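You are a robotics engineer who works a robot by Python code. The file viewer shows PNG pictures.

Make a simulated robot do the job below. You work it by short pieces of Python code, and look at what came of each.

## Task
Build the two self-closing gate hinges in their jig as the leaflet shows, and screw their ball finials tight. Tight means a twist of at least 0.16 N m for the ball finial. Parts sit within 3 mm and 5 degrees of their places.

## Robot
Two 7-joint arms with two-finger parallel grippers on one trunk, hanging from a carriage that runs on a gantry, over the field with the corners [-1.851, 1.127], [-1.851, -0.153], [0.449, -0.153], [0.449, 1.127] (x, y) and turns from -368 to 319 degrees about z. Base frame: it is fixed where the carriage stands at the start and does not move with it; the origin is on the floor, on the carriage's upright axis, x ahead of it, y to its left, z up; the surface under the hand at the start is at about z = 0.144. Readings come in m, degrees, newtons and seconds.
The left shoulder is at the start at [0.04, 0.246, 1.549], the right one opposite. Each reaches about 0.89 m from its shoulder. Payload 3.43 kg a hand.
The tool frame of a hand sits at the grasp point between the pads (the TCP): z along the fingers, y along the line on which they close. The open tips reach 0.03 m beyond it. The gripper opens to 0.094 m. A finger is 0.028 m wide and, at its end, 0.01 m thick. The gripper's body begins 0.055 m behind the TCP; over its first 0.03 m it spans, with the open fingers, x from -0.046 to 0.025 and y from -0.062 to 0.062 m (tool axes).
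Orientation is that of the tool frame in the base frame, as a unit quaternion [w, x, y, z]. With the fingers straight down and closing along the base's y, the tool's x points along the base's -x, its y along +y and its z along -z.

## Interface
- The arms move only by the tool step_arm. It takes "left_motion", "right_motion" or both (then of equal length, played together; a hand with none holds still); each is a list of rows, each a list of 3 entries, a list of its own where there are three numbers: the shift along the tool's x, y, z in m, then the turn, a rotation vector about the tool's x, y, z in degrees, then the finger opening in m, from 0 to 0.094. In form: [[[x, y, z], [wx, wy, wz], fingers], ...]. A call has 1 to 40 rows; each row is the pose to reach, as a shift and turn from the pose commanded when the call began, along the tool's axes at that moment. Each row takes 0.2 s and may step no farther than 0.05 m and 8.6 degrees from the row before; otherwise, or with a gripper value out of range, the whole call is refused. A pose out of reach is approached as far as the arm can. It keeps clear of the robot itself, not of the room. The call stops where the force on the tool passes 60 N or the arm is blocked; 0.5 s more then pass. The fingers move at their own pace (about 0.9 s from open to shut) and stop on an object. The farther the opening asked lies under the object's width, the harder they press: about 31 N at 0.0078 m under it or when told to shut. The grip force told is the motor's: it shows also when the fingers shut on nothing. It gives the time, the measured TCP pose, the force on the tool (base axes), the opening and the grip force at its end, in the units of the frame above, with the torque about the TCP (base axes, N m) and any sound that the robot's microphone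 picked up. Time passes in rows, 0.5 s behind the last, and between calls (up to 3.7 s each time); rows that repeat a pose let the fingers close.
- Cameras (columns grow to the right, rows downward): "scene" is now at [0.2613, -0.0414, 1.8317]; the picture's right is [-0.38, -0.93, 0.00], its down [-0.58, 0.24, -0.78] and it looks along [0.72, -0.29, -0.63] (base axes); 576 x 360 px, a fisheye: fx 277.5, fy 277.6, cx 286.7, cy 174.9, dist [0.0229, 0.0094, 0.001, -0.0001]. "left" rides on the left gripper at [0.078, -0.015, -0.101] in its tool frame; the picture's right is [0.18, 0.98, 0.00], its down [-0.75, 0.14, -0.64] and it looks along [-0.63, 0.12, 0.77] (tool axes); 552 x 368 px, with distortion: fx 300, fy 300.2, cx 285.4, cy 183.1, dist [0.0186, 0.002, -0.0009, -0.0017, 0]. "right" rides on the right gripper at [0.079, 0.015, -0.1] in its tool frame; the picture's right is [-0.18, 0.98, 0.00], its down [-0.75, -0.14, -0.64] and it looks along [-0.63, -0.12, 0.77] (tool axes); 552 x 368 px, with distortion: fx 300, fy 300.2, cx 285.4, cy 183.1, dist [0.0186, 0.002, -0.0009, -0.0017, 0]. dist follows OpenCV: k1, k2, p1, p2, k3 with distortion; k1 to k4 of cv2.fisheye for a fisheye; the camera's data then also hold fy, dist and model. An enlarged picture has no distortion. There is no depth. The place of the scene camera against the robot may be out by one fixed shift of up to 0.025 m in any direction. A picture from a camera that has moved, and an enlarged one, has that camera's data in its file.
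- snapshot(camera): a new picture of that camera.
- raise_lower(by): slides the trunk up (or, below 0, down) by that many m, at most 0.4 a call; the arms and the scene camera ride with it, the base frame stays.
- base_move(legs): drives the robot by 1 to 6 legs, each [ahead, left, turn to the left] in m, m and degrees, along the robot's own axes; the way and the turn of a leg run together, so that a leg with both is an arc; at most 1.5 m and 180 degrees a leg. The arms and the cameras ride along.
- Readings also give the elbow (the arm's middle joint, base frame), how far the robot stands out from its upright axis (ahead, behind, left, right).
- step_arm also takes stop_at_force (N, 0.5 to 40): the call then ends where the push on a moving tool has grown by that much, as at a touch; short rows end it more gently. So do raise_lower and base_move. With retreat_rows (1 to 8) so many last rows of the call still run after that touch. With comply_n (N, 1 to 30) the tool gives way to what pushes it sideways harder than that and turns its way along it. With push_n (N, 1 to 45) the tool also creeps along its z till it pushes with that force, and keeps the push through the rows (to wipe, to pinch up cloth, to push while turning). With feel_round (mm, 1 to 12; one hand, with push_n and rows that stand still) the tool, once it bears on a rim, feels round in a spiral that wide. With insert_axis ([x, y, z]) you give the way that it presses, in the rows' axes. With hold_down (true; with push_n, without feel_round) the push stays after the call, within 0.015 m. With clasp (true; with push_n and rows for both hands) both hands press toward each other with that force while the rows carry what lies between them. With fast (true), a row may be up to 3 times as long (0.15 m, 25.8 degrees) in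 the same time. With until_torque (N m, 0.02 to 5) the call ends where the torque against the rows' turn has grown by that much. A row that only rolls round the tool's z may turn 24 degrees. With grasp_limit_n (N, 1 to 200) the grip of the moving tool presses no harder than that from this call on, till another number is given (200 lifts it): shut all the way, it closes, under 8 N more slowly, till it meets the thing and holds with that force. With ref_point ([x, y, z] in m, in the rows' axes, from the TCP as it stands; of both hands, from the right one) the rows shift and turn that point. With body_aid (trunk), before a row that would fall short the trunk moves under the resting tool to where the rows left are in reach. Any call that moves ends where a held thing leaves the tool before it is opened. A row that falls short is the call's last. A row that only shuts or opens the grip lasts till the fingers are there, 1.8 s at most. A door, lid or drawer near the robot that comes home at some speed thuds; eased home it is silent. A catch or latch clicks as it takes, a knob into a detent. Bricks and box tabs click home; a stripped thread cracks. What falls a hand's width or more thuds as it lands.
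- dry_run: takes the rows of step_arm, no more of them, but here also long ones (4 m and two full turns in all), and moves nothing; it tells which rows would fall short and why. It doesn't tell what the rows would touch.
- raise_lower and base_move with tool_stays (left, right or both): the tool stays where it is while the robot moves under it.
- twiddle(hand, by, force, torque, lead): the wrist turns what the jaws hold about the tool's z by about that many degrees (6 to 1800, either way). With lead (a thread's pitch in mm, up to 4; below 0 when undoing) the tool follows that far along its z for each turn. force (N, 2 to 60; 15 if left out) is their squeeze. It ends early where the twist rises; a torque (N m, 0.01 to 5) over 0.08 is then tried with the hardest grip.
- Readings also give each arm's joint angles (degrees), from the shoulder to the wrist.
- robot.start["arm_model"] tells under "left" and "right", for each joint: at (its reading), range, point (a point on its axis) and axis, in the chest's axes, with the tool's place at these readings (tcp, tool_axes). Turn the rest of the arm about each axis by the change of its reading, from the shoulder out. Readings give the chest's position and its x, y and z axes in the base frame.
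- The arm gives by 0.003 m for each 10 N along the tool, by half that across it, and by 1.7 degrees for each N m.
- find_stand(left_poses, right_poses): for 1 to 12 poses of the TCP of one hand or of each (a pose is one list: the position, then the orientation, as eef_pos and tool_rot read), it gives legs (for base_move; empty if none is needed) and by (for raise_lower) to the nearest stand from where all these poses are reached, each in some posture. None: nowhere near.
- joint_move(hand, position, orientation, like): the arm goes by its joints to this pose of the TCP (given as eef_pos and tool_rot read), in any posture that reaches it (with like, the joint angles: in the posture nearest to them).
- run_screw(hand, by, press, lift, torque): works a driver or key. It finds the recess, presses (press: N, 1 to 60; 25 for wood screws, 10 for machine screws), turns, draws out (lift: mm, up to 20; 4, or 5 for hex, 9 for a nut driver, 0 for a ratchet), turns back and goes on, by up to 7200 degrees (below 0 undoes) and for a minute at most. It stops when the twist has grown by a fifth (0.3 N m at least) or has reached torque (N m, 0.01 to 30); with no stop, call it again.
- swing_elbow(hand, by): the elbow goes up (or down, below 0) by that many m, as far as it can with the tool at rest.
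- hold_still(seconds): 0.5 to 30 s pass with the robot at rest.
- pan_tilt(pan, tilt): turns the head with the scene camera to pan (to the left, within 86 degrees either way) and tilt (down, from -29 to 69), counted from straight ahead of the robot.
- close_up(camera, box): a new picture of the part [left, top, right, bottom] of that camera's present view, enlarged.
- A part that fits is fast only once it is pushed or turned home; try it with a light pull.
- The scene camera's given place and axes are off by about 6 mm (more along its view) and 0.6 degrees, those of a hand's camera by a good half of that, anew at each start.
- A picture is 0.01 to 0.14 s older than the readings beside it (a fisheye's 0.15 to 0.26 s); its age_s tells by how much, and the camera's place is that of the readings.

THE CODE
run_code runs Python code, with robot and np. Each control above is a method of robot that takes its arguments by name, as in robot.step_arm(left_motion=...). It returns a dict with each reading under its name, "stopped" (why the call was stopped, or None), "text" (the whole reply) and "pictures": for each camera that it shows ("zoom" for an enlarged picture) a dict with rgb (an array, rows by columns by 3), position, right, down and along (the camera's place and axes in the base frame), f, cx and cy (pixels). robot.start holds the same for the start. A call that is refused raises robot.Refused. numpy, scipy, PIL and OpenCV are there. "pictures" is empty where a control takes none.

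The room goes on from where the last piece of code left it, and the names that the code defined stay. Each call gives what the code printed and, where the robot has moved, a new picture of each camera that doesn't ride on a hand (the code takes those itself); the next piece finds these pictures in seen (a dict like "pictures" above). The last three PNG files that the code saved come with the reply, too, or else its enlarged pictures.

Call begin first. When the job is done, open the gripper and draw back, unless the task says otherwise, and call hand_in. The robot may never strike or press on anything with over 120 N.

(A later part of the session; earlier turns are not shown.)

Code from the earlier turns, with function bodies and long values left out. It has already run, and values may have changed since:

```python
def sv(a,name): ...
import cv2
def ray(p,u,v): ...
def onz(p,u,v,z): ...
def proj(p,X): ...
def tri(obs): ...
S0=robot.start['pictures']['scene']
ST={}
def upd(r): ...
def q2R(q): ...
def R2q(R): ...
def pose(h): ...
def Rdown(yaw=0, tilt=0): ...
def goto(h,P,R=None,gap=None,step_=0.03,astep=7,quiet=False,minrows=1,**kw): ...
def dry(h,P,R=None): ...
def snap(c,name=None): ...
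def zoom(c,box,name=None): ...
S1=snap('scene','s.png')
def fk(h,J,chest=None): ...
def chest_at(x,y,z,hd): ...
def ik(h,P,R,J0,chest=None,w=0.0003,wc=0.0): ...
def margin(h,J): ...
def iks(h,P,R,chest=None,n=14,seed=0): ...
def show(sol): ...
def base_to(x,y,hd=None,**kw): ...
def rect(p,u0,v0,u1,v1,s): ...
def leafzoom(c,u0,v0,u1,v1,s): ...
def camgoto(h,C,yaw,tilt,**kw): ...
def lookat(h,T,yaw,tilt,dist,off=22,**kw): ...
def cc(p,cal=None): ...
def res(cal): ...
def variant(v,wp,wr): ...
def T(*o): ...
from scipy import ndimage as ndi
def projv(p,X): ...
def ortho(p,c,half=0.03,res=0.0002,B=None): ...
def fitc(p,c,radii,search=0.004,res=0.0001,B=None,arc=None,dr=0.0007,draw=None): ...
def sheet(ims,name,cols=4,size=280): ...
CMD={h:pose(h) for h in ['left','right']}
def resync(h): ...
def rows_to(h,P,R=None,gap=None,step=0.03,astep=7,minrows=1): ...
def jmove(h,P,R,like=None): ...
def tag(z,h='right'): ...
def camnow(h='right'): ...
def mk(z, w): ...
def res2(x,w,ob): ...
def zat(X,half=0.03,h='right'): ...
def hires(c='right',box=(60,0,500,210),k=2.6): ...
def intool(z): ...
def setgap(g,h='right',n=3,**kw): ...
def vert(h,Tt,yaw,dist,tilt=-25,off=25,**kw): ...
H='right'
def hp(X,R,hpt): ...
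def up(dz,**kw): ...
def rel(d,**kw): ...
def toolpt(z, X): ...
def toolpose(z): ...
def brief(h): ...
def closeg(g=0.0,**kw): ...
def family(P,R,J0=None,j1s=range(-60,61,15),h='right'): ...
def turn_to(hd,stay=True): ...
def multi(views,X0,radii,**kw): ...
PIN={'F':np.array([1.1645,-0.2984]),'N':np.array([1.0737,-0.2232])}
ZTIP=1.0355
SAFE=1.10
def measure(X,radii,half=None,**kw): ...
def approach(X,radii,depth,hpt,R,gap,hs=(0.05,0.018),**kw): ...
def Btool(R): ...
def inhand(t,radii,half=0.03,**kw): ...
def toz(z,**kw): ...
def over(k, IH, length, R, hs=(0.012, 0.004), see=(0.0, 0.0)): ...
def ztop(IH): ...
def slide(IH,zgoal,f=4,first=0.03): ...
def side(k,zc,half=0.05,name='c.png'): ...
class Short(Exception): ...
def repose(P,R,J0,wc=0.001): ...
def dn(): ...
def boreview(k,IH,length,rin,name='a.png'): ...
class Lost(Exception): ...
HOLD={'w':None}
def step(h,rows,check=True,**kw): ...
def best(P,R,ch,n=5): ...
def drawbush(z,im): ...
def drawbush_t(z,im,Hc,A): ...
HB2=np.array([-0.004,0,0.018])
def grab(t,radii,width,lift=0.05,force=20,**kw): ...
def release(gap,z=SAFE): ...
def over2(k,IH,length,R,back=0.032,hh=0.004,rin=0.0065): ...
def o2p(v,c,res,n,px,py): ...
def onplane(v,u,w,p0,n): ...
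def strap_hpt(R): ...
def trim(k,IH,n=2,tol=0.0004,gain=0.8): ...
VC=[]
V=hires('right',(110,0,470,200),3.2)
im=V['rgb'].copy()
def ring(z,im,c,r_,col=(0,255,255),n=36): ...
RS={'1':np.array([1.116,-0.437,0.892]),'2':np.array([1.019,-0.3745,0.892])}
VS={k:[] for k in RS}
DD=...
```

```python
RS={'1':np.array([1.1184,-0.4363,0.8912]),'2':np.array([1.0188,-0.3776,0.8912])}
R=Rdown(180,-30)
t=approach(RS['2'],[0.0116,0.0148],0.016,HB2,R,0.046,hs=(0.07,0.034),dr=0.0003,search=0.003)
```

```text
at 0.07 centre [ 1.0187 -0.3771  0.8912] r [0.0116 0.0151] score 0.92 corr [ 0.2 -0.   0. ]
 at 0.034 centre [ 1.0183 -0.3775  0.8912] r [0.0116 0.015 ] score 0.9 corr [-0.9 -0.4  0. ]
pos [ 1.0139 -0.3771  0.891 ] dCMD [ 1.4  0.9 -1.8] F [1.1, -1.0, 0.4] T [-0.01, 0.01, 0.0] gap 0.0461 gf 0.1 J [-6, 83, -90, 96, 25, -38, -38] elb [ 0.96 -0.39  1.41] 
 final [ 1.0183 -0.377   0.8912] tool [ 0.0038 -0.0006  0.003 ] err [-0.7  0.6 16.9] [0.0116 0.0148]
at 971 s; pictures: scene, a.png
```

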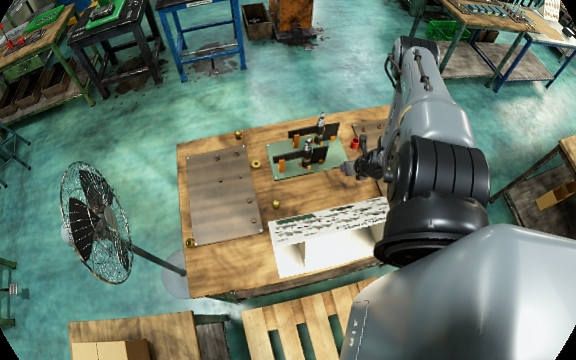

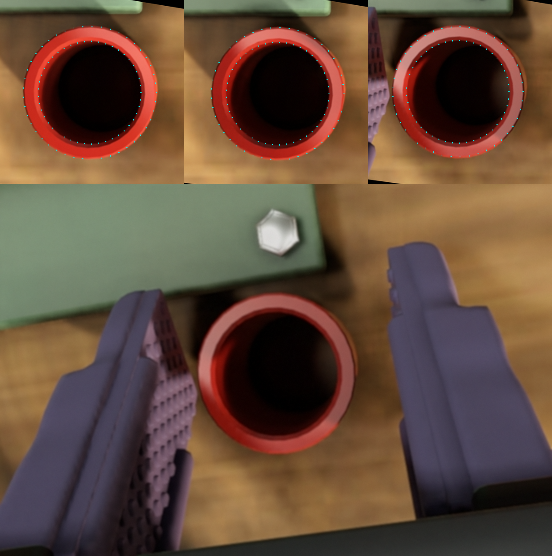

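```python
IH=grab(t,[0.0116,0.0148],0.030,lift=0.05,force=18,dr=0.0003,search=0.002)
Cb,im,z=inhand(IH+0.040*dn(),[0.0112],dr=0.0005,search=0.002,half=0.025); sv(np.hstack([z['rgb'],cv2.resize(im,(372,372))]),'b.png')
toz(1.105,step_=0.015)
goto(H,[1.08,-0.35,1.105],Rdown(135,-30),step_=0.02,quiet=True)
turn_to(78)
R=Rdown(88,-30)
goto(H,hp([*PIN['F'],1.10],R,IH),R,step_=0.02)
over('F',IH,0.041,R,hs=(0.008,0.004))
```

```text
pos [ 1.0137 -0.3769  0.891 ] dCMD [ 1.2  1.1 -1.8] F [0.8, 0.7, 0.2] T [-0.03, -0.01, 0.01] gap 0.0297 gf 18.4 J [-6, 83, -90, 96, 25, -38, -38] elb [ 0.96 -0.39  1.41] 
 in hand [0.004  0.     0.0032] [0.0125 0.0148] 0.81 shift [0.2 0.6 0.1]
 gap 0.0297
 in hand [0.004  0.0001 0.0032] [0.0116 0.0148] 0.71 shift [0.  0.1 0. ]
pos [ 1.0115 -0.3772  0.9432] dCMD [-1.   0.8  0.4] F [-0.1, 0.1, -1.2] T [0.02, 0.02, -0.01] gap 0.0297 gf 17.8 J [-7, 91, -91, 106, 27, -39, -39] elb [ 0.97 -0.39  1.46] 
 in hand [0.004  0.0002 0.0032] [0.0117 0.015 ] 0.74 shift [0.  0.2 0. ]
 in hand [-0.0161 -0.0001  0.0377] [0.0117] 0.89 shift [-0.2 -0.3 -0.1]
pos [ 1.0125 -0.376   1.105 ] dCMD [-0.  2. -0.] F [0.5, -0.4, -0.4] T [-0.02, -0.01, -0.01] gap 0.0297 gf 17.5 J [-10, 120, -94, 129, 32, -34, -39] elb [ 0.96 -0.35  1.62] 
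[0.4379, -0.1462, 78.3] None
pos [ 1.0801 -0.3481  1.1051] dCMD [0.1 1.9 0.1] F [0.4, -0.2, -1.0] T [0.02, -0.03, 0.0] gap 0.0296 gf 17.8 J [-5, 120, -94, 120, -8, -25, 35] elb [ 1.   -0.21  1.62] 
pos [ 1.1641 -0.2923  1.1018] dCMD [-0.8  1.   1.1] F [0.4, -0.5, -0.8] T [-0.01, 0.01, -0.02] gap 0.0296 gf 17.8 J [-1, 110, -72, 89, -48, 13, 71] elb [ 1.01 -0.21  1.57] 
 tip [ 1.1645 -0.2984  1.0355] [0.0039] 1.0 err [ -0.1  -0.1 -48.3]
 tip [ 1.1636 -0.2983  1.0355] [0.0039] 1.02 err [ -0.5  -0.1 -45.2]
pos [ 1.1643 -0.2921  1.0807] dCMD [-0.   1.4 -0.5] F [-0.1, -0.3, -0.8] T [0.01, -0.02, -0.03] gap 0.0296 gf 18.0 J [-1, 107, -71, 87, -48, 12, 71] elb [ 1.02 -0.21  1.55]
at 989 s; pictures: scene, b.png, a.png
```

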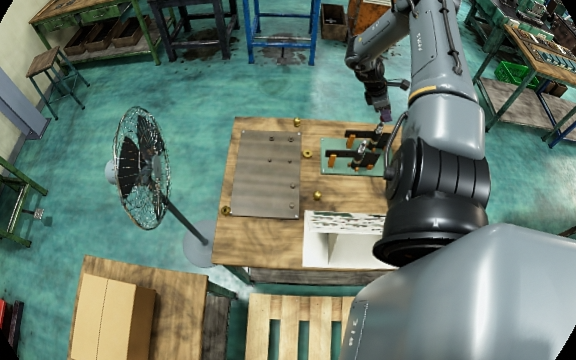

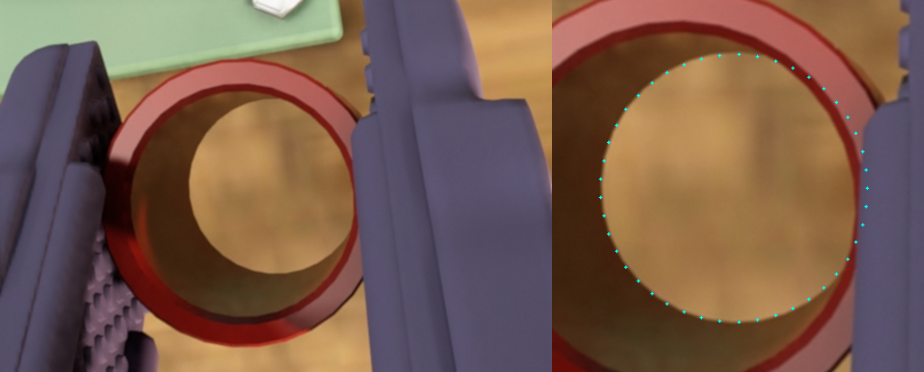

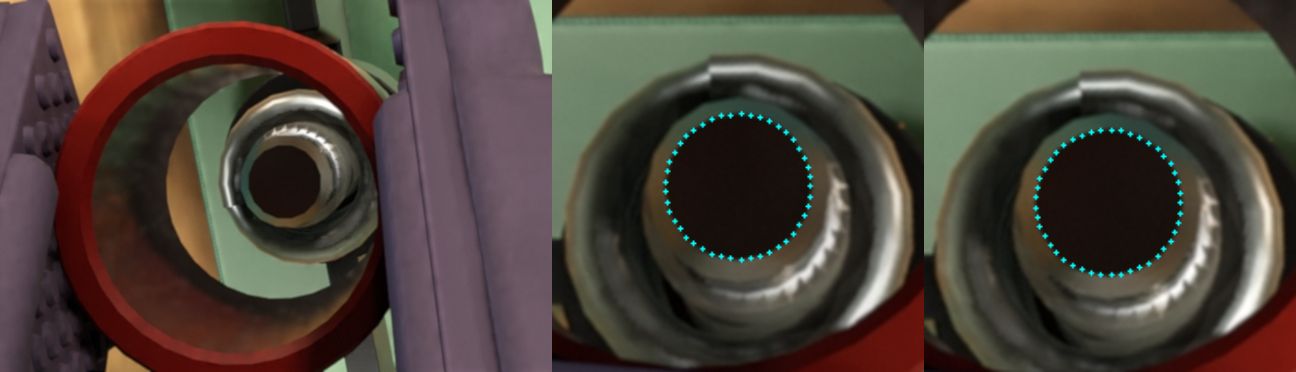

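```python
def sleeve_down(IH):
    up(-(ztop(IH)-1.054),step_=0.004,stop_at_force=4)
    z=zat(CMD[H][0]+CMD[H][1]@IH-[0,0,0.03],0.025); sv(z['rgb'],'b.png')
    if not ST['stopped']: up(-(ztop(IH)-1.042),step_=0.001,stop_at_force=4)
    if not ST['stopped']: up(-(ztop(IH)-1.013),step_=0.002,stop_at_force=4)
    if not ST['stopped']: up(-0.01,step_=0.0008,stop_at_force=4)
    print('top',ztop(IH))
    z=zat(CMD[H][0]+CMD[H][1]@IH,0.025); sv(z['rgb'],'a.png')
sleeve_down(IH)
```

```text
pos [ 1.165  -0.2935  1.0543] dCMD [ 0.7  0.  -0.4] F [0.5, -0.4, -2.0] T [0.0, -0.03, -0.03] gap 0.0296 gf 17.6 J [-2, 103, -71, 84, -48, 10, 71] elb [ 1.02 -0.21  1.53] 
pos [ 1.1645 -0.2931  1.0423] dCMD [ 0.2  0.4 -0.4] F [-0.3, -0.8, -0.7] T [-0.02, 0.0, 0.02] gap 0.0296 gf 17.9 J [-2, 101, -70, 82, -48, 10, 70] elb [ 1.02 -0.22  1.52] 
pos [ 1.1639 -0.2933  1.0142] dCMD [-0.4  0.2  0.5] F [-0.3, 0.0, -0.1] T [0.03, -0.03, 0.02] gap 0.0296 gf 18.2 J [-2, 96, -69, 78, -49, 9, 69] elb [ 1.02 -0.22  1.49] 
pos [ 1.1648 -0.2935  1.0097] dCMD [0.5 0.  0. ] F [-0.7, 1.0, 1.3] T [-0.03, -0.03, -0.01] gap 0.0296 gf 17.6 J [-2, 95, -69, 76, -49, 9, 69] elb [ 1.02 -0.22  1.49] stopped in row 11 (right hand): the force on the tool changed by as mu
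top 1.008965607828606
at 1001 s; pictures: scene, b.png, a.png
```

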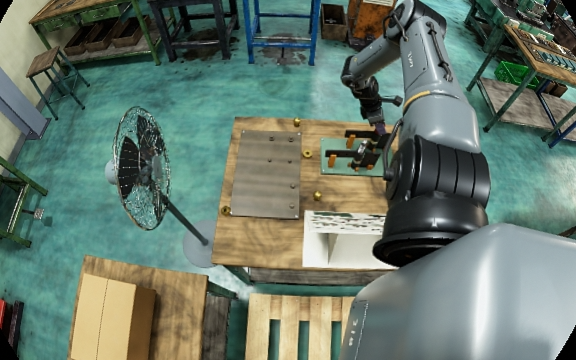

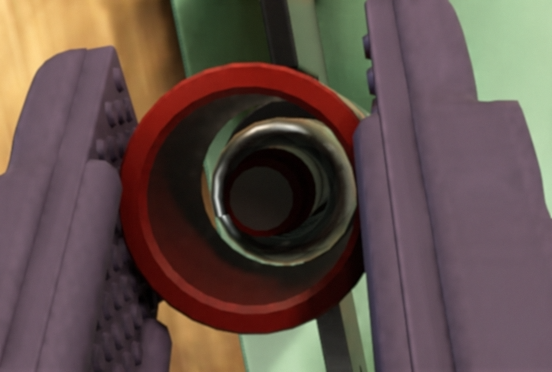

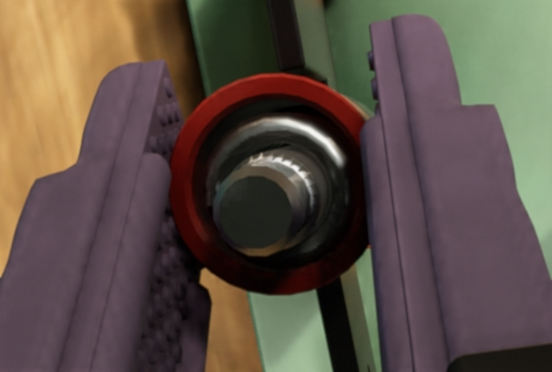

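```python
release(0.046,z=1.105)
goto(H,[1.11,-0.38,1.105],Rdown(135,-30),quiet=True)
turn_to(62)
R=Rdown(180,-30)
goto(H,hp(RS['1']*[1,1,0]+[0,0,1.07],R,HB2),R)
t=approach(RS['1'],[0.0116,0.0148],0.011,HB2,R,0.044,hs=(0.07,0.03),dr=0.0003,search=0.003)
```

```text
pos [ 1.1648 -0.2936  1.0097] dCMD [ 0.5 -0.1  0. ] F [0.9, 0.3, 0.1] T [-0.03, 0.01, -0.01] gap 0.0462 gf 0.0 J [-2, 95, -69, 76, -49, 9, 69] elb [ 1.02 -0.22  1.48] 
pos [ 1.1631 -0.2943  1.104 ] dCMD [-1.2 -0.8 -1. ] F [-0.1, 0.3, 0.2] T [0.01, 0.0, -0.02] gap 0.0462 gf 0.1 J [-1, 111, -72, 90, -48, 13, 71] elb [ 1.01 -0.21  1.58] 
[0.4427, -0.1466, 62.4] None
pos [ 1.112  -0.3789  1.1046] dCMD [ 2.   1.1 -0.4] F [-0.1, 0.4, 0.5] T [0.0, 0.02, -0.01] gap 0.0462 gf 0.2 J [-4, 117, -66, 113, -31, -22, 28] elb [ 0.96 -0.36  1.61] 
pos [ 1.1116 -0.4362  1.0883] dCMD [-1.3  0.1  0.7] F [0.4, -0.6, 0.2] T [-0.01, -0.03, 0.0] gap 0.0462 gf 0.1 J [-11, 115, -93, 107, 27, -19, -29] elb [ 0.97 -0.36  1.59] 
 at 0.07 centre [ 1.1178 -0.4359  0.8912] r [0.0116 0.0149] score 0.85 corr [0.1 0.7 0. ]
 at 0.03 centre [ 1.1176 -0.4358  0.8912] r [0.0117 0.0149] score 0.9 corr [-0.3 -0.   0. ]
pos [ 1.1108 -0.4356  0.8975] dCMD [-1.9  0.1 -0.3] F [-0.7, -0.1, 0.0] T [-0.01, 0.03, -0.01] gap 0.0441 gf 0.1 J [-9, 84, -88, 78, 21, -21, -29] elb [ 0.97 -0.39  1.42] 
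 final [ 1.1171 -0.4356  0.8912] tool [0.0014 0.0003 0.0082] err [-0.2 -0.3 11.2] [0.0117 0.0149]
at 1021 s; pictures: scene, a.png
```

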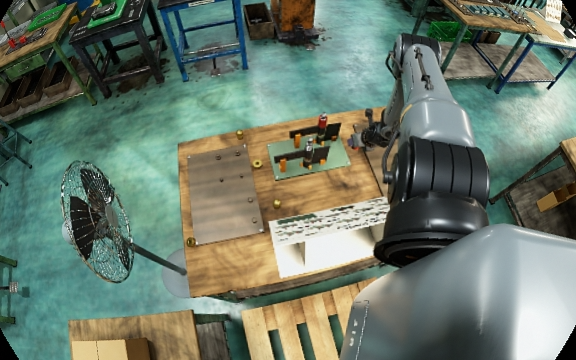

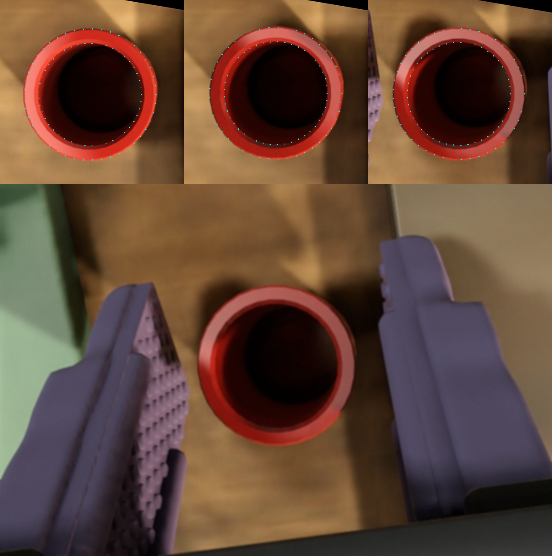

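```python
IH=grab(t,[0.0116,0.0148],0.030,lift=0.05,force=18,dr=0.0003,search=0.002)
Cb,im,z=inhand(IH+0.040*dn(),[0.0116],dr=0.0003,search=0.002,half=0.025)
toz(1.11,step_=0.015)
goto(H,[1.09,-0.35,1.11],Rdown(135,-30),step_=0.02,quiet=True)
turn_to(78)
R=Rdown(95,-30)
goto(H,hp([*PIN['N'],1.10],R,IH),R,step_=0.02)
over('N',IH,0.041,R,hs=(0.008,0.004))
im=trim('N',IH,2,tol=0.0005)
```

```text
pos [ 1.1108 -0.4366  0.8972] dCMD [-1.9 -0.9 -0.6] F [0.1, -0.4, 0.5] T [0.0, -0.04, -0.01] gap 0.0294 gf 17.8 J [-9, 84, -88, 78, 21, -21, -29] elb [ 0.97 -0.39  1.41] 
 in hand [0.0013 0.0001 0.0081] [0.0117 0.0148] 0.67 shift [-0.2 -0.2 -0.1]
 gap 0.0294
 in hand [0.0013 0.0001 0.0081] [0.0117 0.0148] 0.66 shift [-0. -0. -0.]
pos [ 1.1103 -0.4364  0.9451] dCMD [-2.4 -0.7 -2.7] F [0.7, 0.4, -1.1] T [0.02, 0.0, -0.03] gap 0.0294 gf 18.0 J [-10, 92, -88, 88, 22, -22, -29] elb [ 0.98 -0.39  1.46] 
 in hand [0.0014 0.0001 0.0082] [0.0118 0.015 ] 0.82 shift [0.1 0.1 0.1]
 in hand [-0.0184 -0.0001  0.0429] [0.0117] 0.86 shift [ 0.2 -0.2  0.1]
pos [ 1.1109 -0.4359  1.111 ] dCMD [-1.8 -0.2  1. ] F [0.2, -0.4, -0.9] T [-0.01, 0.04, 0.02] gap 0.0294 gf 18.2 J [-12, 119, -92, 110, 28, -17, -27] elb [ 0.97 -0.35  1.62] 
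[0.4342, -0.1435, 77.7] None
pos [ 1.0902 -0.3494  1.1102] dCMD [0.2 0.6 0.2] F [0.6, 0.2, -0.8] T [0.02, 0.01, 0.02] gap 0.0294 gf 17.7 J [-6, 121, -92, 118, -9, -22, 35] elb [ 0.99 -0.21  1.63] 
pos [ 1.0715 -0.2179  1.1072] dCMD [-1.9  0.   0.8] F [0.3, -0.9, -0.9] T [0.01, 0.02, 0.0] gap 0.0294 gf 18.0 J [-1, 113, -60, 111, -56, 0, 82] elb [ 1.   -0.21  1.59] 
 tip [ 1.0746 -0.2229  1.0355] [0.0039] 1.04 err [  1.2   0.1 -49.5]
 tip [ 1.0743 -0.2225  1.0355] [0.0039] 1.09 err [  0.1   0.4 -44.9]
pos [ 1.0745 -0.2189  1.0865] dCMD [-0.2 -1.5 -0.4] F [-0.8, -0.6, -1.6] T [-0.01, 0.01, 0.01] gap 0.0294 gf 17.5 J [-2, 110, -59, 109, -56, -1, 82] elb [ 1.01 -0.21  1.57] 
 trim [-1.1 -0.7  0. ] [0.0039] 1.06
 trim [0.3 0.4 0. ] [0.0039] 1.06
 trim [ 0.3 -0.6  0. ] [0.0039] 1.06
at 1040 s; pictures: scene, a.png
```

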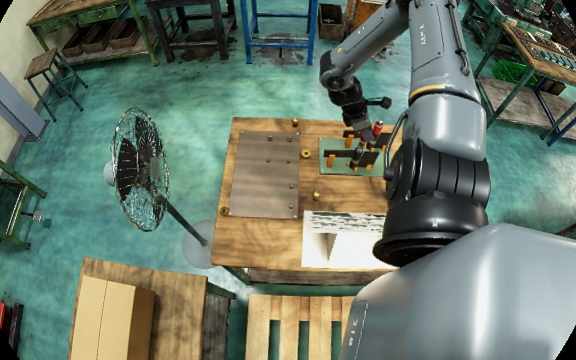

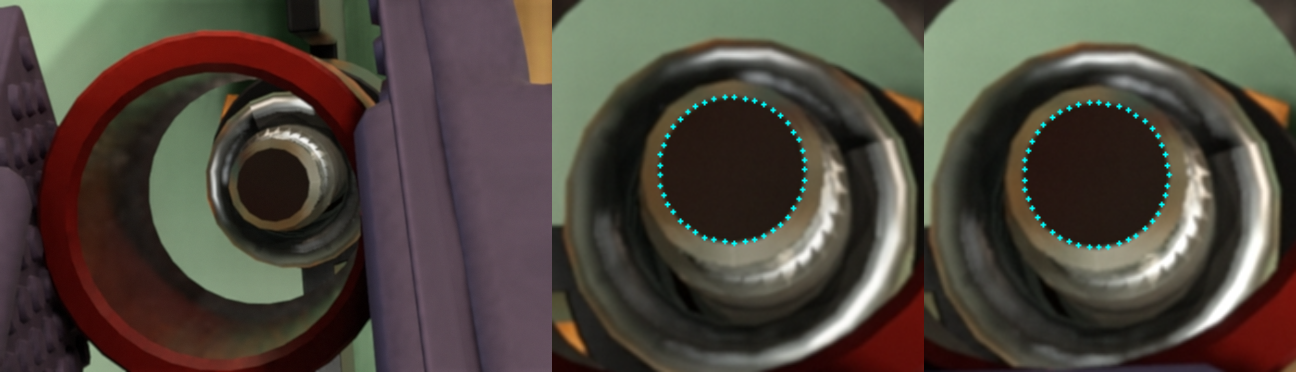

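```python
sleeve_down(IH)
```

```text
pos [ 1.0729 -0.2168  1.0609] dCMD [-1.2  0.8  0.5] F [0.1, -0.1, -1.6] T [0.01, 0.0, 0.0] gap 0.0294 gf 18.1 J [-3, 105, -59, 106, -56, -3, 81] elb [ 1.02 -0.21  1.55] 
pos [ 1.0738 -0.2176  1.0488] dCMD [-0.3 -0.   0.4] F [-0.1, -0.1, -1.2] T [0.01, -0.01, -0.02] gap 0.0294 gf 17.4 J [-3, 103, -58, 104, -57, -4, 81] elb [ 1.02 -0.21  1.53] 
pos [ 1.0727 -0.2168  1.0192] dCMD [-1.4  0.8 -0.2] F [0.6, 0.3, -0.9] T [0.02, -0.04, -0.01] gap 0.0294 gf 17.8 J [-4, 98, -58, 100, -57, -6, 80] elb [ 1.02 -0.21  1.5 ] 
pos [ 1.0742 -0.2171  1.0146] dCMD [0.1 0.5 0. ] F [0.0, -0.1, 0.3] T [0.02, 0.01, -0.02] gap 0.0294 gf 17.6 J [-4, 97, -57, 99, -58, -7, 79] elb [ 1.03 -0.22  1.5 ] stopped in row 9 (right hand): the force on the tool changed by as muc
top 1.0081936420800235
at 1050 s; pictures: scene, b.png, a.png
```

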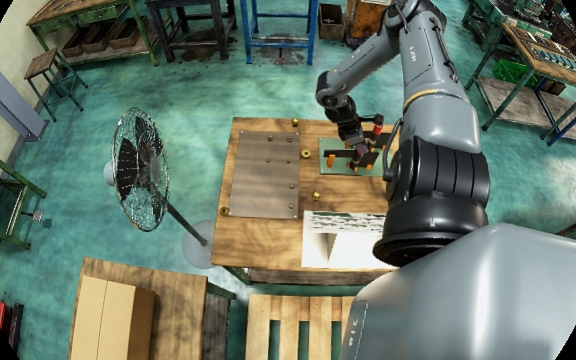

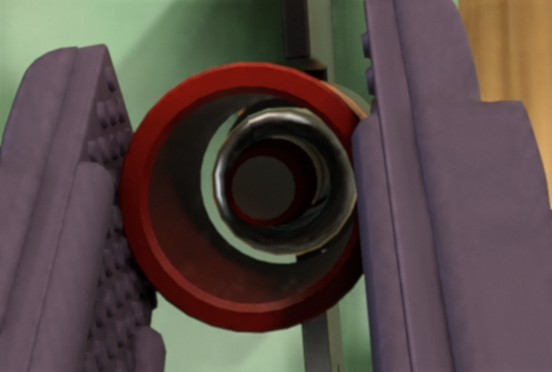

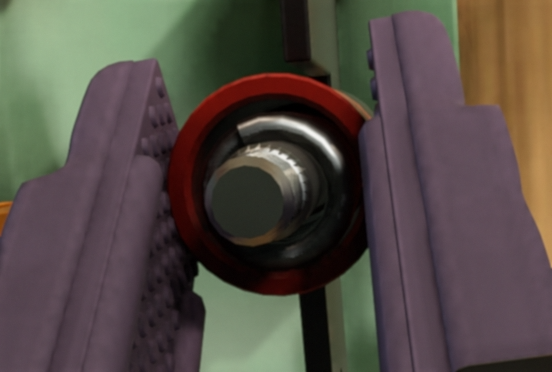

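```python
release(0.046,z=1.105)
turn_to(90)
HC=np.array([-0.004,0,0.0255]); CL1=np.array([1.120,-0.0475,0.8643])
R=Rdown(90,-20)
repose(hp(CL1*[1,1,0]+[0,0,1.06],R,HC),R,[30,105,-85,100,-60,5,80],wc=0.0004)
t=approach(CL1,[0.0068,0.017],0.0048,HC,R,0.048,hs=(0.07,0.022),dr=0.0004,search=0.003)
```

```text
pos [ 1.0742 -0.2173  1.0146] dCMD [0.1 0.3 0. ] F [0.2, 1.1, 0.2] T [-0.01, 0.03, -0.01] gap 0.046 gf 0.1 J [-4, 97, -57, 99, -58, -7, 79] elb [ 1.03 -0.22  1.5 ] 
pos [ 1.0725 -0.2178  1.1059] dCMD [-1.6 -0.2  0.9] F [-0.5, 0.6, 0.2] T [-0.01, 0.0, 0.0] gap 0.046 gf 0.1 J [-1, 113, -60, 111, -57, 0, 82] elb [ 1.01 -0.21  1.59] 
[0.4375, -0.1434, 89.9] None
pos [ 1.0743 -0.2169  1.1057] dCMD [0.2 0.7 0.7] F [-1.1, 0.2, 0.8] T [0.04, 0.0, 0.0] gap 0.046 gf 0.1 J [1, 118, -86, 112, -34, 4, 84] elb [ 1.   -0.1   1.62] 
target J [ 23. 106. -74.  94. -59.  10.  82.] 0.0
pos [ 1.1212 -0.0425  1.0854] dCMD [1.2 0.  0.1] F [-1.0, -0.4, -0.6] T [0.01, -0.02, -0.01] gap 0.046 gf 0.1 J [22, 106, -73, 94, -59, 10, 82] elb [ 1.02 -0.12  1.54] 
 at 0.07 centre [ 1.1205 -0.0471  0.8643] r [0.0063 0.017 ] score 0.91 corr [-0.2 -0.1  0. ]
 at 0.022 centre [ 1.1203 -0.047   0.8643] r [0.0063 0.0173] score 1.0 corr [0.  0.9 0. ]
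pos [ 1.1198 -0.0429  0.885 ] dCMD [-0.1 -1.1  0.2] F [-0.5, 0.1, 0.0] T [0.01, 0.05, -0.04] gap 0.0482 gf 0.0 J [16, 76, -78, 61, -48, 8, 77] elb [ 1.01 -0.07  1.37] 
 final [ 1.12   -0.047   0.8643] tool [-0.0022 -0.0001  0.0214] err [ 0.1 -0.3  4.5] [0.0063 0.0172]
at 1066 s; pictures: scene, a.png
```

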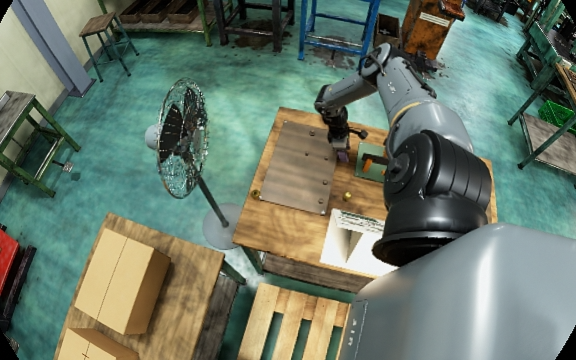

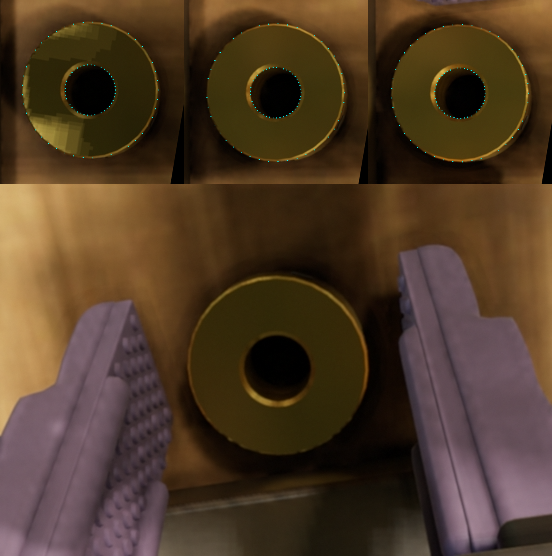

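```python
IH=grab(t,[0.0072,0.017],0.034,lift=0.05,force=22,dr=0.0004,search=0.002)
toz(1.10,step_=0.015)
R=Rdown(90,-20)
goto(H,hp([*PIN['F'],1.07],R,IH),R,step_=0.02)
C,im,z=inhand(IH,[0.0072,0.017],dr=0.0004,search=0.002); IH=C
over2('F',IH,0.014,R,back=0.034)
```

```text
pos [ 1.1199 -0.0429  0.885 ] dCMD [ 0.  -1.1  0.2] F [-0.4, 0.7, -0.3] T [0.01, 0.01, 0.03] gap 0.0329 gf 17.7 J [16, 76, -78, 61, -48, 8, 77] elb [ 1.01 -0.07  1.37] 
 in hand [-0.0027 -0.0001  0.0212] [0.0068 0.0169] 0.71 shift [-0.5  0.1 -0.2]
 gap 0.0329
 in hand [-0.0027 -0.0001  0.0212] [0.0068 0.0168] 0.71 shift [0. 0. 0.]
pos [ 1.1191 -0.0426  0.9337] dCMD [-0.8 -0.8 -1.1] F [0.5, -0.8, -2.0] T [0.03, -0.01, 0.01] gap 0.0329 gf 17.8 J [16, 84, -76, 72, -50, 7, 80] elb [ 1.02 -0.08  1.42] 
 in hand [-0.0023 -0.      0.0213] [0.0073 0.0168] 0.71 shift [0.3 0.  0.1]
pos [ 1.1203 -0.041   1.0987] dCMD [ 0.4  0.8 -1.3] F [-0.1, -0.3, -1.1] T [0.05, 0.03, 0.01] gap 0.0329 gf 17.3 J [22, 109, -72, 96, -60, 11, 83] elb [ 1.02 -0.13  1.56] 
pos [ 1.1652 -0.2926  1.0901] dCMD [ 0.7  0.7 -0.8] F [0.0, 0.0, -1.0] T [0.04, -0.03, 0.0] gap 0.0329 gf 17.4 J [23, 115, -117, 90, -19, 19, 72] elb [ 1.01 -0.16  1.58] 
 in hand [-0.0023 -0.0001  0.0213] [0.0073 0.0168] 0.86 shift [ 0. -0.  0.]
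 tip [ 1.1665 -0.2983  1.0355] [0.0041] 0.52 err [  1.8   0.2 -22.3]
pos [ 1.1655 -0.2922  1.0739] dCMD [-0.7  0.9 -0.5] F [-1.1, 0.8, -1.0] T [0.03, -0.02, -0.03] gap 0.0329 gf 18.0 J [24, 113, -118, 88, -18, 18, 73] elb [ 1.01 -0.16  1.57]
at 1082 s; pictures: scene, a.png
```

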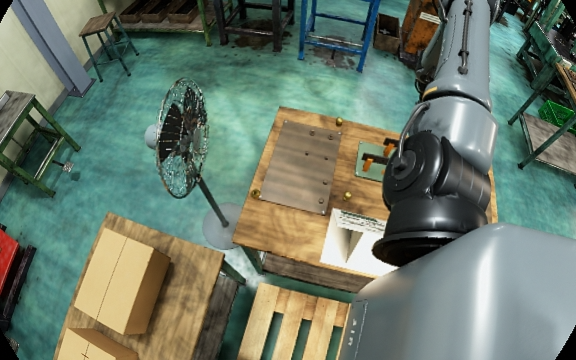

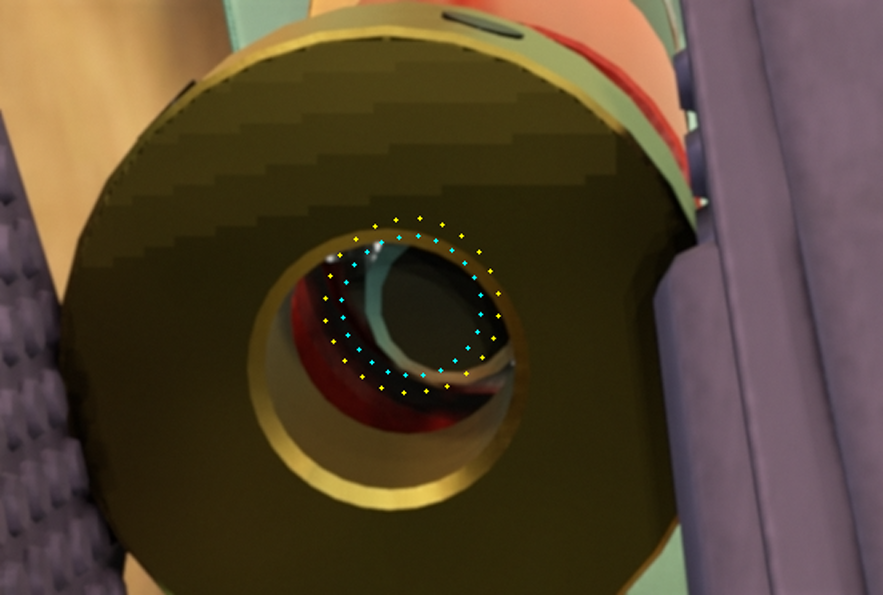

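```python
rel([-0.0021,0.0001,0]); boreview('F',IH,0.014,0.0065)
```

```text
pos [ 1.1645 -0.2916  1.0757] dCMD [0.4 1.4 1.3] F [0.2, -0.3, 0.1] T [-0.02, -0.02, -0.03] gap 0.0329 gf 17.4 J [24, 113, -118, 88, -18, 18, 73] elb [ 1.01 -0.16  1.57]
at 1083 s; pictures: scene, a.png
```

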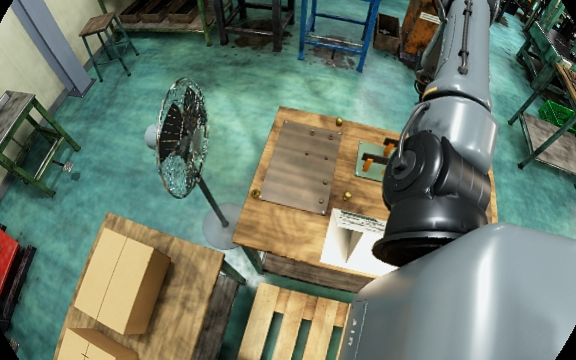

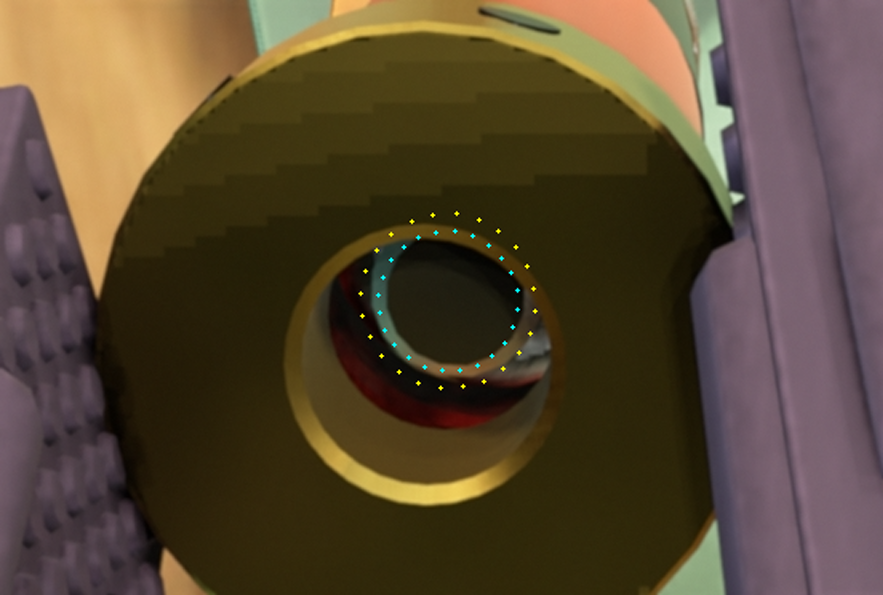

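```python
rel([-0.0004,-0.0002,0],quiet=True)
def collar_down(IH):
    up(-(ztop(IH)-1.027),step_=0.0012,stop_at_force=4)
    if not ST['stopped']: up(-0.009,step_=0.0007,stop_at_force=4)
    print('top',ztop(IH))
    z=zat(CMD[H][0]+CMD[H][1]@IH,0.025); sv(z['rgb'],'a.png')
collar_down(IH)
```

```text
pos [ 1.1634 -0.293   1.0471] dCMD [-0.3  0.2 -0.8] F [0.8, -0.2, -1.3] T [-0.01, 0.01, 0.02] gap 0.0329 gf 17.6 J [25, 109, -122, 86, -15, 17, 76] elb [ 1.01 -0.15  1.55] 
pos [ 1.164  -0.294   1.0445] dCMD [ 0.3 -0.8  0. ] F [-0.8, 0.5, 0.6] T [-0.04, -0.02, 0.02] gap 0.0329 gf 17.7 J [26, 108, -122, 85, -15, 17, 76] elb [ 1.01 -0.15  1.54] stopped in row 9 (right hand): the force on the tool changed by as muc
top 1.0236387068279647
at 1090 s; pictures: scene, a.png
```

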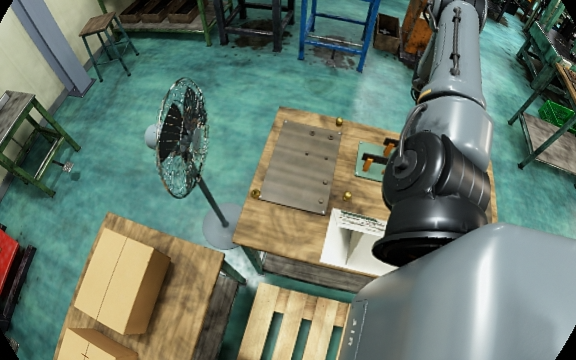

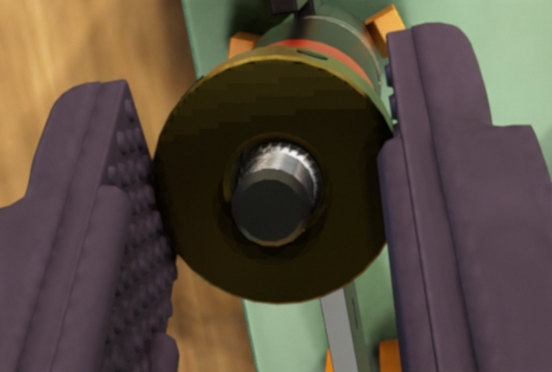

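```python
release(0.048,z=1.105)
from scipy.optimize import minimize
def basis(n):
    n=n/np.linalg.norm(n); a=np.cross(n,[1,0,0.]); a/=np.linalg.norm(a); return a,np.cross(n,a),n
def prep(v,s=1.5):
    f=np.sqrt(np.asarray(v['rgb']).astype(np.float32)+8)
    return (np.stack([ndi.gaussian_filter(f[...,k],s,order=(0,1)) for k in range(3)],-1),np.stack([ndi.gaussian_filter(f[...,k],s,order=(1,0)) for k in range(3)],-1))
TH=np.radians(np.arange(0,360,4))
def ringscore(q,G,c,n,r_):
    a,b,n=basis(n); D_=np.cos(TH)[:,None]*a+np.sin(TH)[:,None]*b
    u,v=projv(q,c+r_*D_); u2,v2=projv(q,c+(r_+0.0002)*D_); tu=np.gradient(u);tv=np.gradient(v); L=np.hypot(tu,tv); nx,ny=tv/L,-tu/L
    U=u.astype(np.float32)[None];V_=v.astype(np.float32)[None]
    g=cv2.remap(G[0],U,V_,cv2.INTER_LINEAR)[0]*nx[:,None]+cv2.remap(G[1],U,V_,cv2.INTER_LINEAR)[0]*ny[:,None]
    return np.sqrt(np.linalg.norm(g,axis=1)).mean()
def fitpose(views,c0,n0,radii,free_shift=True):
    qs=[cc(v) for v in views]
    x=np.r_[np.array(c0)*1e3,np.array(n0[:2])/n0[2]*10,np.zeros(2*len(views))]
    for s_ in(4,2,1.2):
        Gs=[prep(v,s_) for v in views]
        def f(x):
            n=np.array([x[3]/10,x[4]/10,1]); tot=0
            for i,(q,G) in enumerate(zip(qs,Gs)):
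                sh=x[5+2*i:7+2*i]; c=x[:3]*1e-3+(q['right']*sh[0]+q['down']*sh[1])*1e-3
                tot+=sum(ringscore(q,G,c,n,r_) for r_ in radii)-0.02*(sh@sh)
            return -tot
        x=minimize(f,x,method='Powell',options=dict(xtol=1e-2,ftol=1e-4,direc=np.eye(len(x))*0.3)).x
    n=np.array([x[3]/10,x[4]/10,1]); n/=np.linalg.norm(n); ims=[]
    for i,(q,v) in enumerate(zip(qs,views)):
        sh=x[5+2*i:7+2*i]; c=x[:3]*1e-3+(q['right']*sh[0]+q['down']*sh[1])*1e-3; a,b,_=basis(n); im=np.array(v['rgb']).copy()
        for r_ in radii:
            for th in TH[::2]:
                u,w=proj(q,c+r_*(np.cos(th)*a+np.sin(th)*b)); cv2.circle(im,(int(round(u)),int(round(w))),1,(0,255,255),-1)
        ims.append(im)
    return x[:3]*1e-3,n,x[5:],ims
c0,e=T((VC[0],257,191),(VC[1],262,167),(VC[2],290,177)); print(c0,e)
CC2,NC2,sh,ims=fitpose(VC,c0,[-0.05,0.6,0.8],[0.0073,0.0167]); print(CC2,NC2,sh,np.degrees(np.arccos(NC2[2])),np.degrees(np.arctan2(NC2[1],NC2[0])))
sv(np.hstack([i[:,100:460] for i in ims]),'a.png')
```

```text
pos [ 1.1641 -0.294   1.0445] dCMD [ 0.4 -0.8  0. ] F [-0.3, -0.6, 0.3] T [-0.02, 0.0, 0.03] gap 0.048 gf 0.1 J [26, 108, -122, 85, -15, 17, 76] elb [ 1.01 -0.15  1.54] 
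pos [ 1.1639 -0.2929  1.1032] dCMD [ 0.2  0.3 -1.8] F [0.2, 0.2, -0.4] T [-0.02, 0.0, -0.01] gap 0.048 gf 0.0 J [22, 117, -115, 91, -20, 19, 72] elb [ 1.   -0.16  1.6 ] 
[0.8724 0.2309 0.8696] [0.0002, 0.0006, 0.0004]
[0.8726 0.2304 0.8703] [-0.0525  0.6474  0.7604] [ 0.1036 -0.2466 -0.6097  0.3074  0.0364  0.2346] 40.50268444415373 94.638029012719
at 1095 s; pictures: scene, a.png
```

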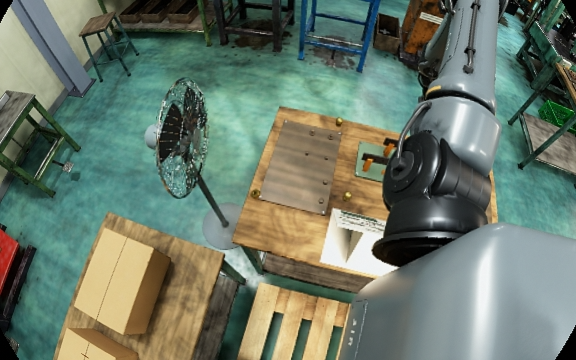

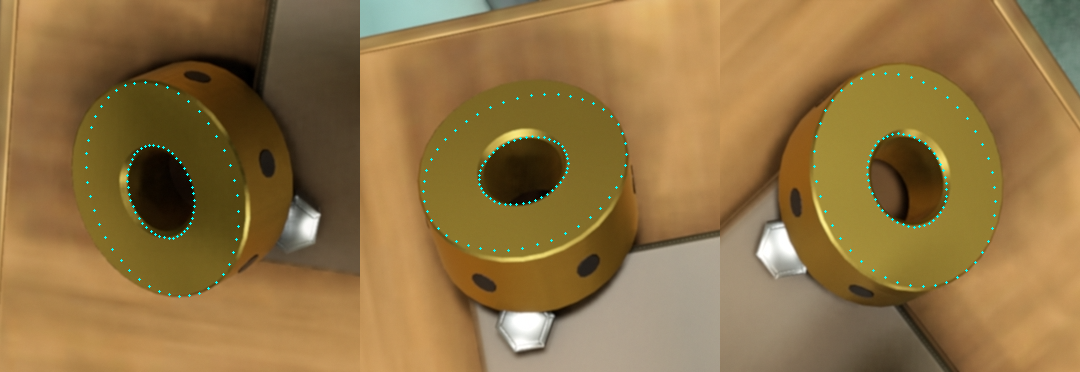

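```python
CC2,NC2,sh,ims=fitpose(VC,c0,[-0.04,0.47,0.88],[0.0075,0.0167]); print(CC2,NC2,sh,np.degrees(np.arccos(NC2[2])),np.degrees(np.arctan2(NC2[1],NC2[0])))
sv(np.hstack([i[:,100:460] for i in ims]),'a.png')
for nm,uv in dict(bolt=((400,224),(265,328),(163,249)),).items(): print(nm,T(*[(v,*q) for v,q in zip(VC,uv)]))
print(onz(cc(VC[1]),375,251,0.862),onz(cc(VC[1]),550,214,0.862),onz(cc(VC[1]),224,370,0.862),onz(cc(VC[1]),10,58,0.85),onz(cc(VC[1]),250,12,0.85))
```

```text
[0.8724 0.2305 0.8705] [0.0102 0.4875 0.8731] [ 0.0096 -0.3787 -0.4022  0.0984  0.1697  0.1962] 29.181896038711205 88.80495766476284
bolt (array([0.8681, 0.2072, 0.8632]), [0.0005, 0.0006, 0.0006])
[0.8875 0.2162 0.862 ] [0.9166 0.2169 0.862 ] [0.8593 0.2019 0.862 ] [0.8307 0.2585 0.85  ] [0.8724 0.2581 0.85  ]
at 1095 s; pictures: a.png
```

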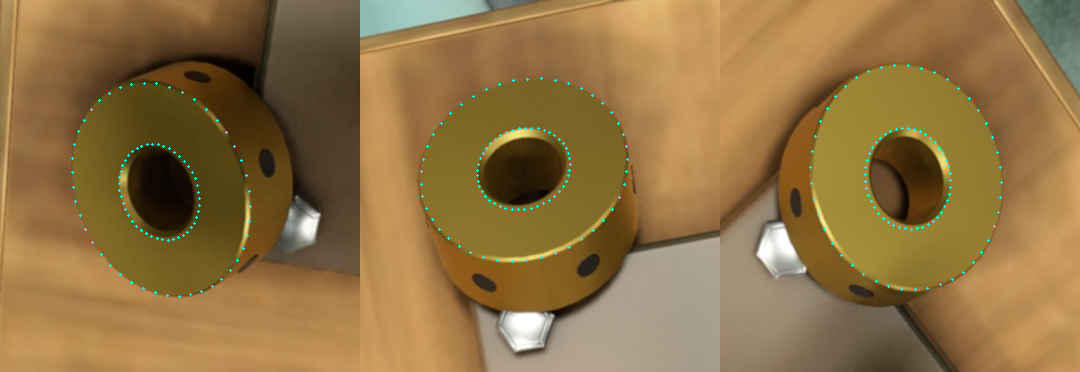

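```python
print('fan',tri([(S0,92,268),(S1,130,178)]),tri([(S0,72,226),(S1,108,128)]))
goto(H,[1.04,-0.05,SAFE],Rdown(180,-10),quiet=True)
goto(H,[0.92,0.17,1.02],Rdown(250,0),gap=0.048)
R=Rdown(268.8,0); PC=np.array([0.8724,0.2335,0.887])
goto(H,PC+[0,0,0.04],R)
z=zat(CC2,0.03); c,n,sh,ims=fitpose([z],CC2,NC2,[0.0075,0.0167]); print(c,n,sh)
a,b,_=basis(NC2); C,rr,s_=fitc(z,CC2,[0.0075,0.0167],B=np.array([a,b]),dr=0.0003,search=0.003); print(C,rr,s_,toolpt(z,C))
sv(ims[0],'a.png')
```

```text
fan (array([0.9146, 0.4436, 1.0466]), [0.0134, 0.0134]) (array([1.0523, 0.5073, 1.1619]), [0.0053, 0.0053])
pos [0.919  0.1703 1.0197] dCMD [-1.   0.3 -0.3] F [-0.3, 0.0, 0.4] T [-0.01, -0.01, 0.04] gap 0.048 gf 0.1 J [12, 81, -42, 106, -64, -16, -54] elb [ 1.02 -0.07  1.41] 
pos [0.8727 0.2321 0.9263] dCMD [ 0.3 -1.4 -0.7] F [-0.9, 0.1, 0.4] T [0.01, -0.02, -0.01] gap 0.048 gf 0.0 J [22, 59, -48, 85, -65, -26, -81] elb [ 0.96 -0.01  1.31] 
[0.8733 0.2292 0.8704] [0.0001 0.502  0.8649] [-0.0718 -0.0557]
[0.8734 0.2295 0.871 ] [0.0072 0.0167] 0.9431529329974978 [-0.0033  0.0008  0.0554]
at 1103 s; pictures: scene, a.png
```

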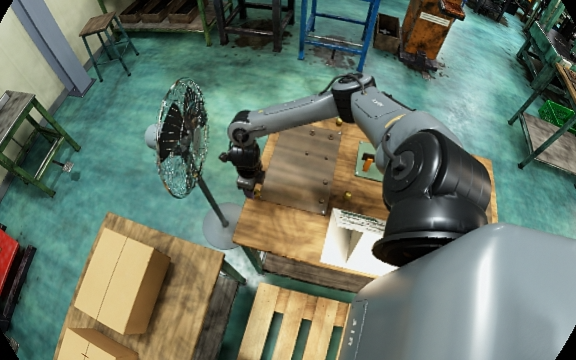

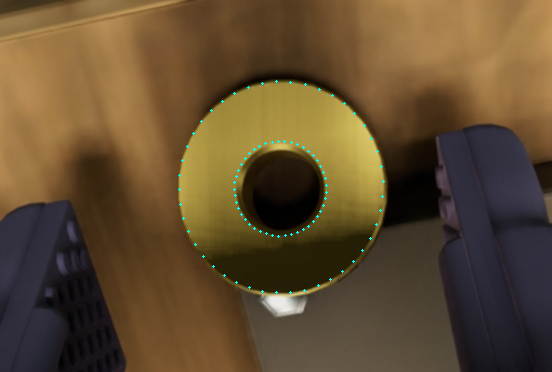

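```python
rel(R@np.array([0,0.0008,0]),quiet=True)
up(-0.022,step_=0.004,stop_at_force=4)
z=zat(CC2,0.03); C,rr,s_=fitc(z,CC2,[0.0073,0.0167],B=np.array([a,b]),dr=0.0003,search=0.003); t=toolpt(z,C); print(t,s_)
rel(R@np.array([0,t[1]*0.8,0]),quiet=True)
up(-0.018,step_=0.0015,stop_at_force=4)
if not ST['stopped']:
    z=zat(CC2,0.03); C,rr,s_=fitc(z,CC2,[0.0073,0.0167],B=np.array([a,b]),dr=0.0003,search=0.003); t=toolpt(z,C); print(t,s_)
    NT=R.T@NC2; at,bt,_=basis(NT)
    goto(H,None,None,gap=0.039,minrows=3,quiet=True)
    closeg(grasp_limit_n=22); HOLD['w']=0.034
    up(0.006,step_=0.002,stop_at_force=6)
    upd(robot.hold_still(seconds=1.5))
    up(0.03,step_=0.006)
    z=zat(CMD[H][0]+R@t,0.03); C,rr,s_=fitc(intool(z),t,[0.0073,0.0167],B=np.array([at,bt]),dr=0.0003,search=0.003); print(C,rr,s_)
    Cb,rr,s_=fitc(intool(z),C-NT*0.013,[0.0063],B=np.array([at,bt]),dr=0.0003,search=0.002); print(Cb,rr,s_,Cb-(C-NT*0.013))
    IH=C; sv(z['rgb'],'a.png')
```

```text
pos [0.8741 0.2338 0.9044] dCMD [ 0.9  0.3 -0.6] F [0.2, 0.3, 0.3] T [0.01, 0.04, 0.02] gap 0.048 gf 0.0 J [22, 57, -49, 81, -62, -26, -84] elb [ 0.96 -0.01  1.29] 
[-0.0035 -0.0011  0.0336] 0.8683722840847865
pos [0.8723 0.2321 0.8863] dCMD [-0.1 -1.4 -0.7] F [0.2, -0.2, 0.9] T [-0.01, -0.01, -0.03] gap 0.048 gf 0.0 J [22, 55, -50, 78, -60, -26, -87] elb [ 0.95 -0.01  1.29] 
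[-0.004   0.0003  0.0158] 0.839132034355426
pos [0.873  0.2338 0.8865] dCMD [ 0.6  0.3 -0.5] F [-0.1, 0.7, 0.0] T [-0.01, -0.02, 0.0] gap 0.0319 gf 17.0 J [22, 55, -50, 78, -59, -26, -87] elb [ 0.95 -0.01  1.29] 
pos [0.8714 0.2328 0.8915] dCMD [-1.  -0.7 -1.5] F [0.5, 0.1, -1.3] T [0.01, -0.02, 0.01] gap 0.0316 gf 17.3 J [22, 56, -50, 79, -60, -26, -86] elb [ 0.95 -0.01  1.29] 
pos [0.8725 0.232  0.9212] dCMD [ 0.1 -1.5 -1.8] F [-0.2, -0.2, -0.9] T [-0.02, 0.05, -0.03] gap 0.0318 gf 17.4 J [22, 59, -49, 84, -64, -26, -82] elb [ 0.97 -0.01  1.31] 
[-0.0042 -0.0002  0.0157] [0.0069 0.0168] 0.7590607143605419
[-0.0115 -0.0003  0.0265] [0.0061] 0.752262458329687 [-0.001  -0.0001 -0.0006]
at 1115 s; pictures: scene, a.png
```

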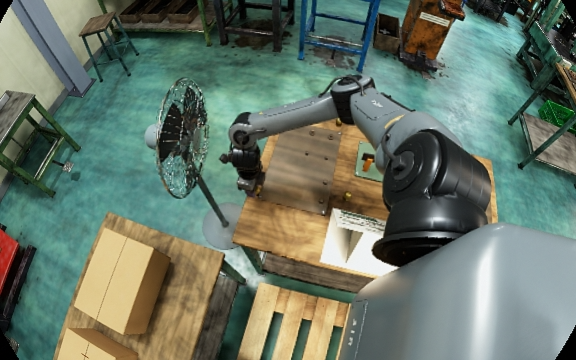

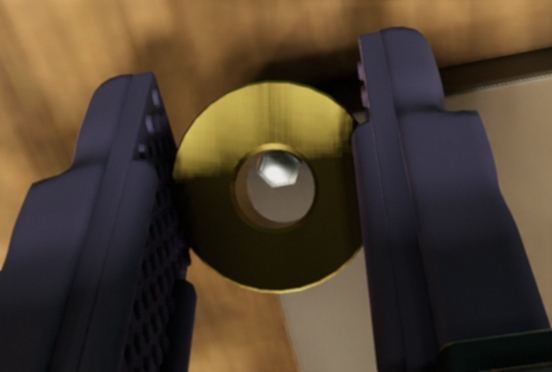

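```python
goto(H,[0.93,0.15,1.0],Rdown(250,-10),step_=0.02)
goto(H,[1.04,-0.02,1.10],Rdown(170,-29.2),step_=0.02)
R=Rdown(92,-29.2)
goto(H,hp([*PIN['N']+[0,0.06],1.075],R,IH),R,step_=0.02)
z=zat(CMD[H][0]+R@IH,0.01); q=intool(z); im=np.array(z['rgb']).copy(); B=Btool(R)
C,rr,s_=fitc(q,IH,[0.0073,0.0167],B=B,dr=0.0003,search=0.002); print(C,rr); IH=C
for dd,r_,col in[(0,0.0073,(0,255,255)),(0.001,0.0063,(255,0,255)),(0.013,0.0063,(255,255,0))]:
    for th in TH[::3]:
        u,v=proj(q,IH+dd*dn()+r_*(np.cos(th)*B[0]+np.sin(th)*B[1])); cv2.circle(im,(int(round(u)),int(round(v))),1,col,-1)
sv(cv2.resize(im,None,fx=1.8,fy=1.8,interpolation=cv2.INTER_CUBIC),'a.png')
```

```text
pos [0.9308 0.1515 0.9984] dCMD [ 0.8  1.5 -1.6] F [0.7, -0.1, -1.4] T [-0.02, -0.01, 0.0] gap 0.0318 gf 16.9 J [2, 89, -46, 112, -40, -22, -57] elb [ 1.02 -0.08  1.45] 
pos [ 1.0402 -0.0206  1.0992] dCMD [ 0.2 -0.6 -0.8] F [-0.5, -0.4, -1.4] T [0.01, 0.0, 0.03] gap 0.0318 gf 17.0 J [0, 115, -63, 129, -42, -35, 34] elb [ 1.01 -0.09  1.6 ] 
pos [ 1.074  -0.158   1.0885] dCMD [ 0.7  1.2 -2.2] F [-0.3, 0.5, -0.9] T [0.0, -0.01, 0.0] gap 0.0318 gf 17.0 J [5, 114, -78, 109, -45, 6, 88] elb [ 1.01 -0.11  1.59] 
[-0.0048 -0.0002  0.0154] [0.007  0.0169]
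at 1123 s; pictures: scene, a.png
```

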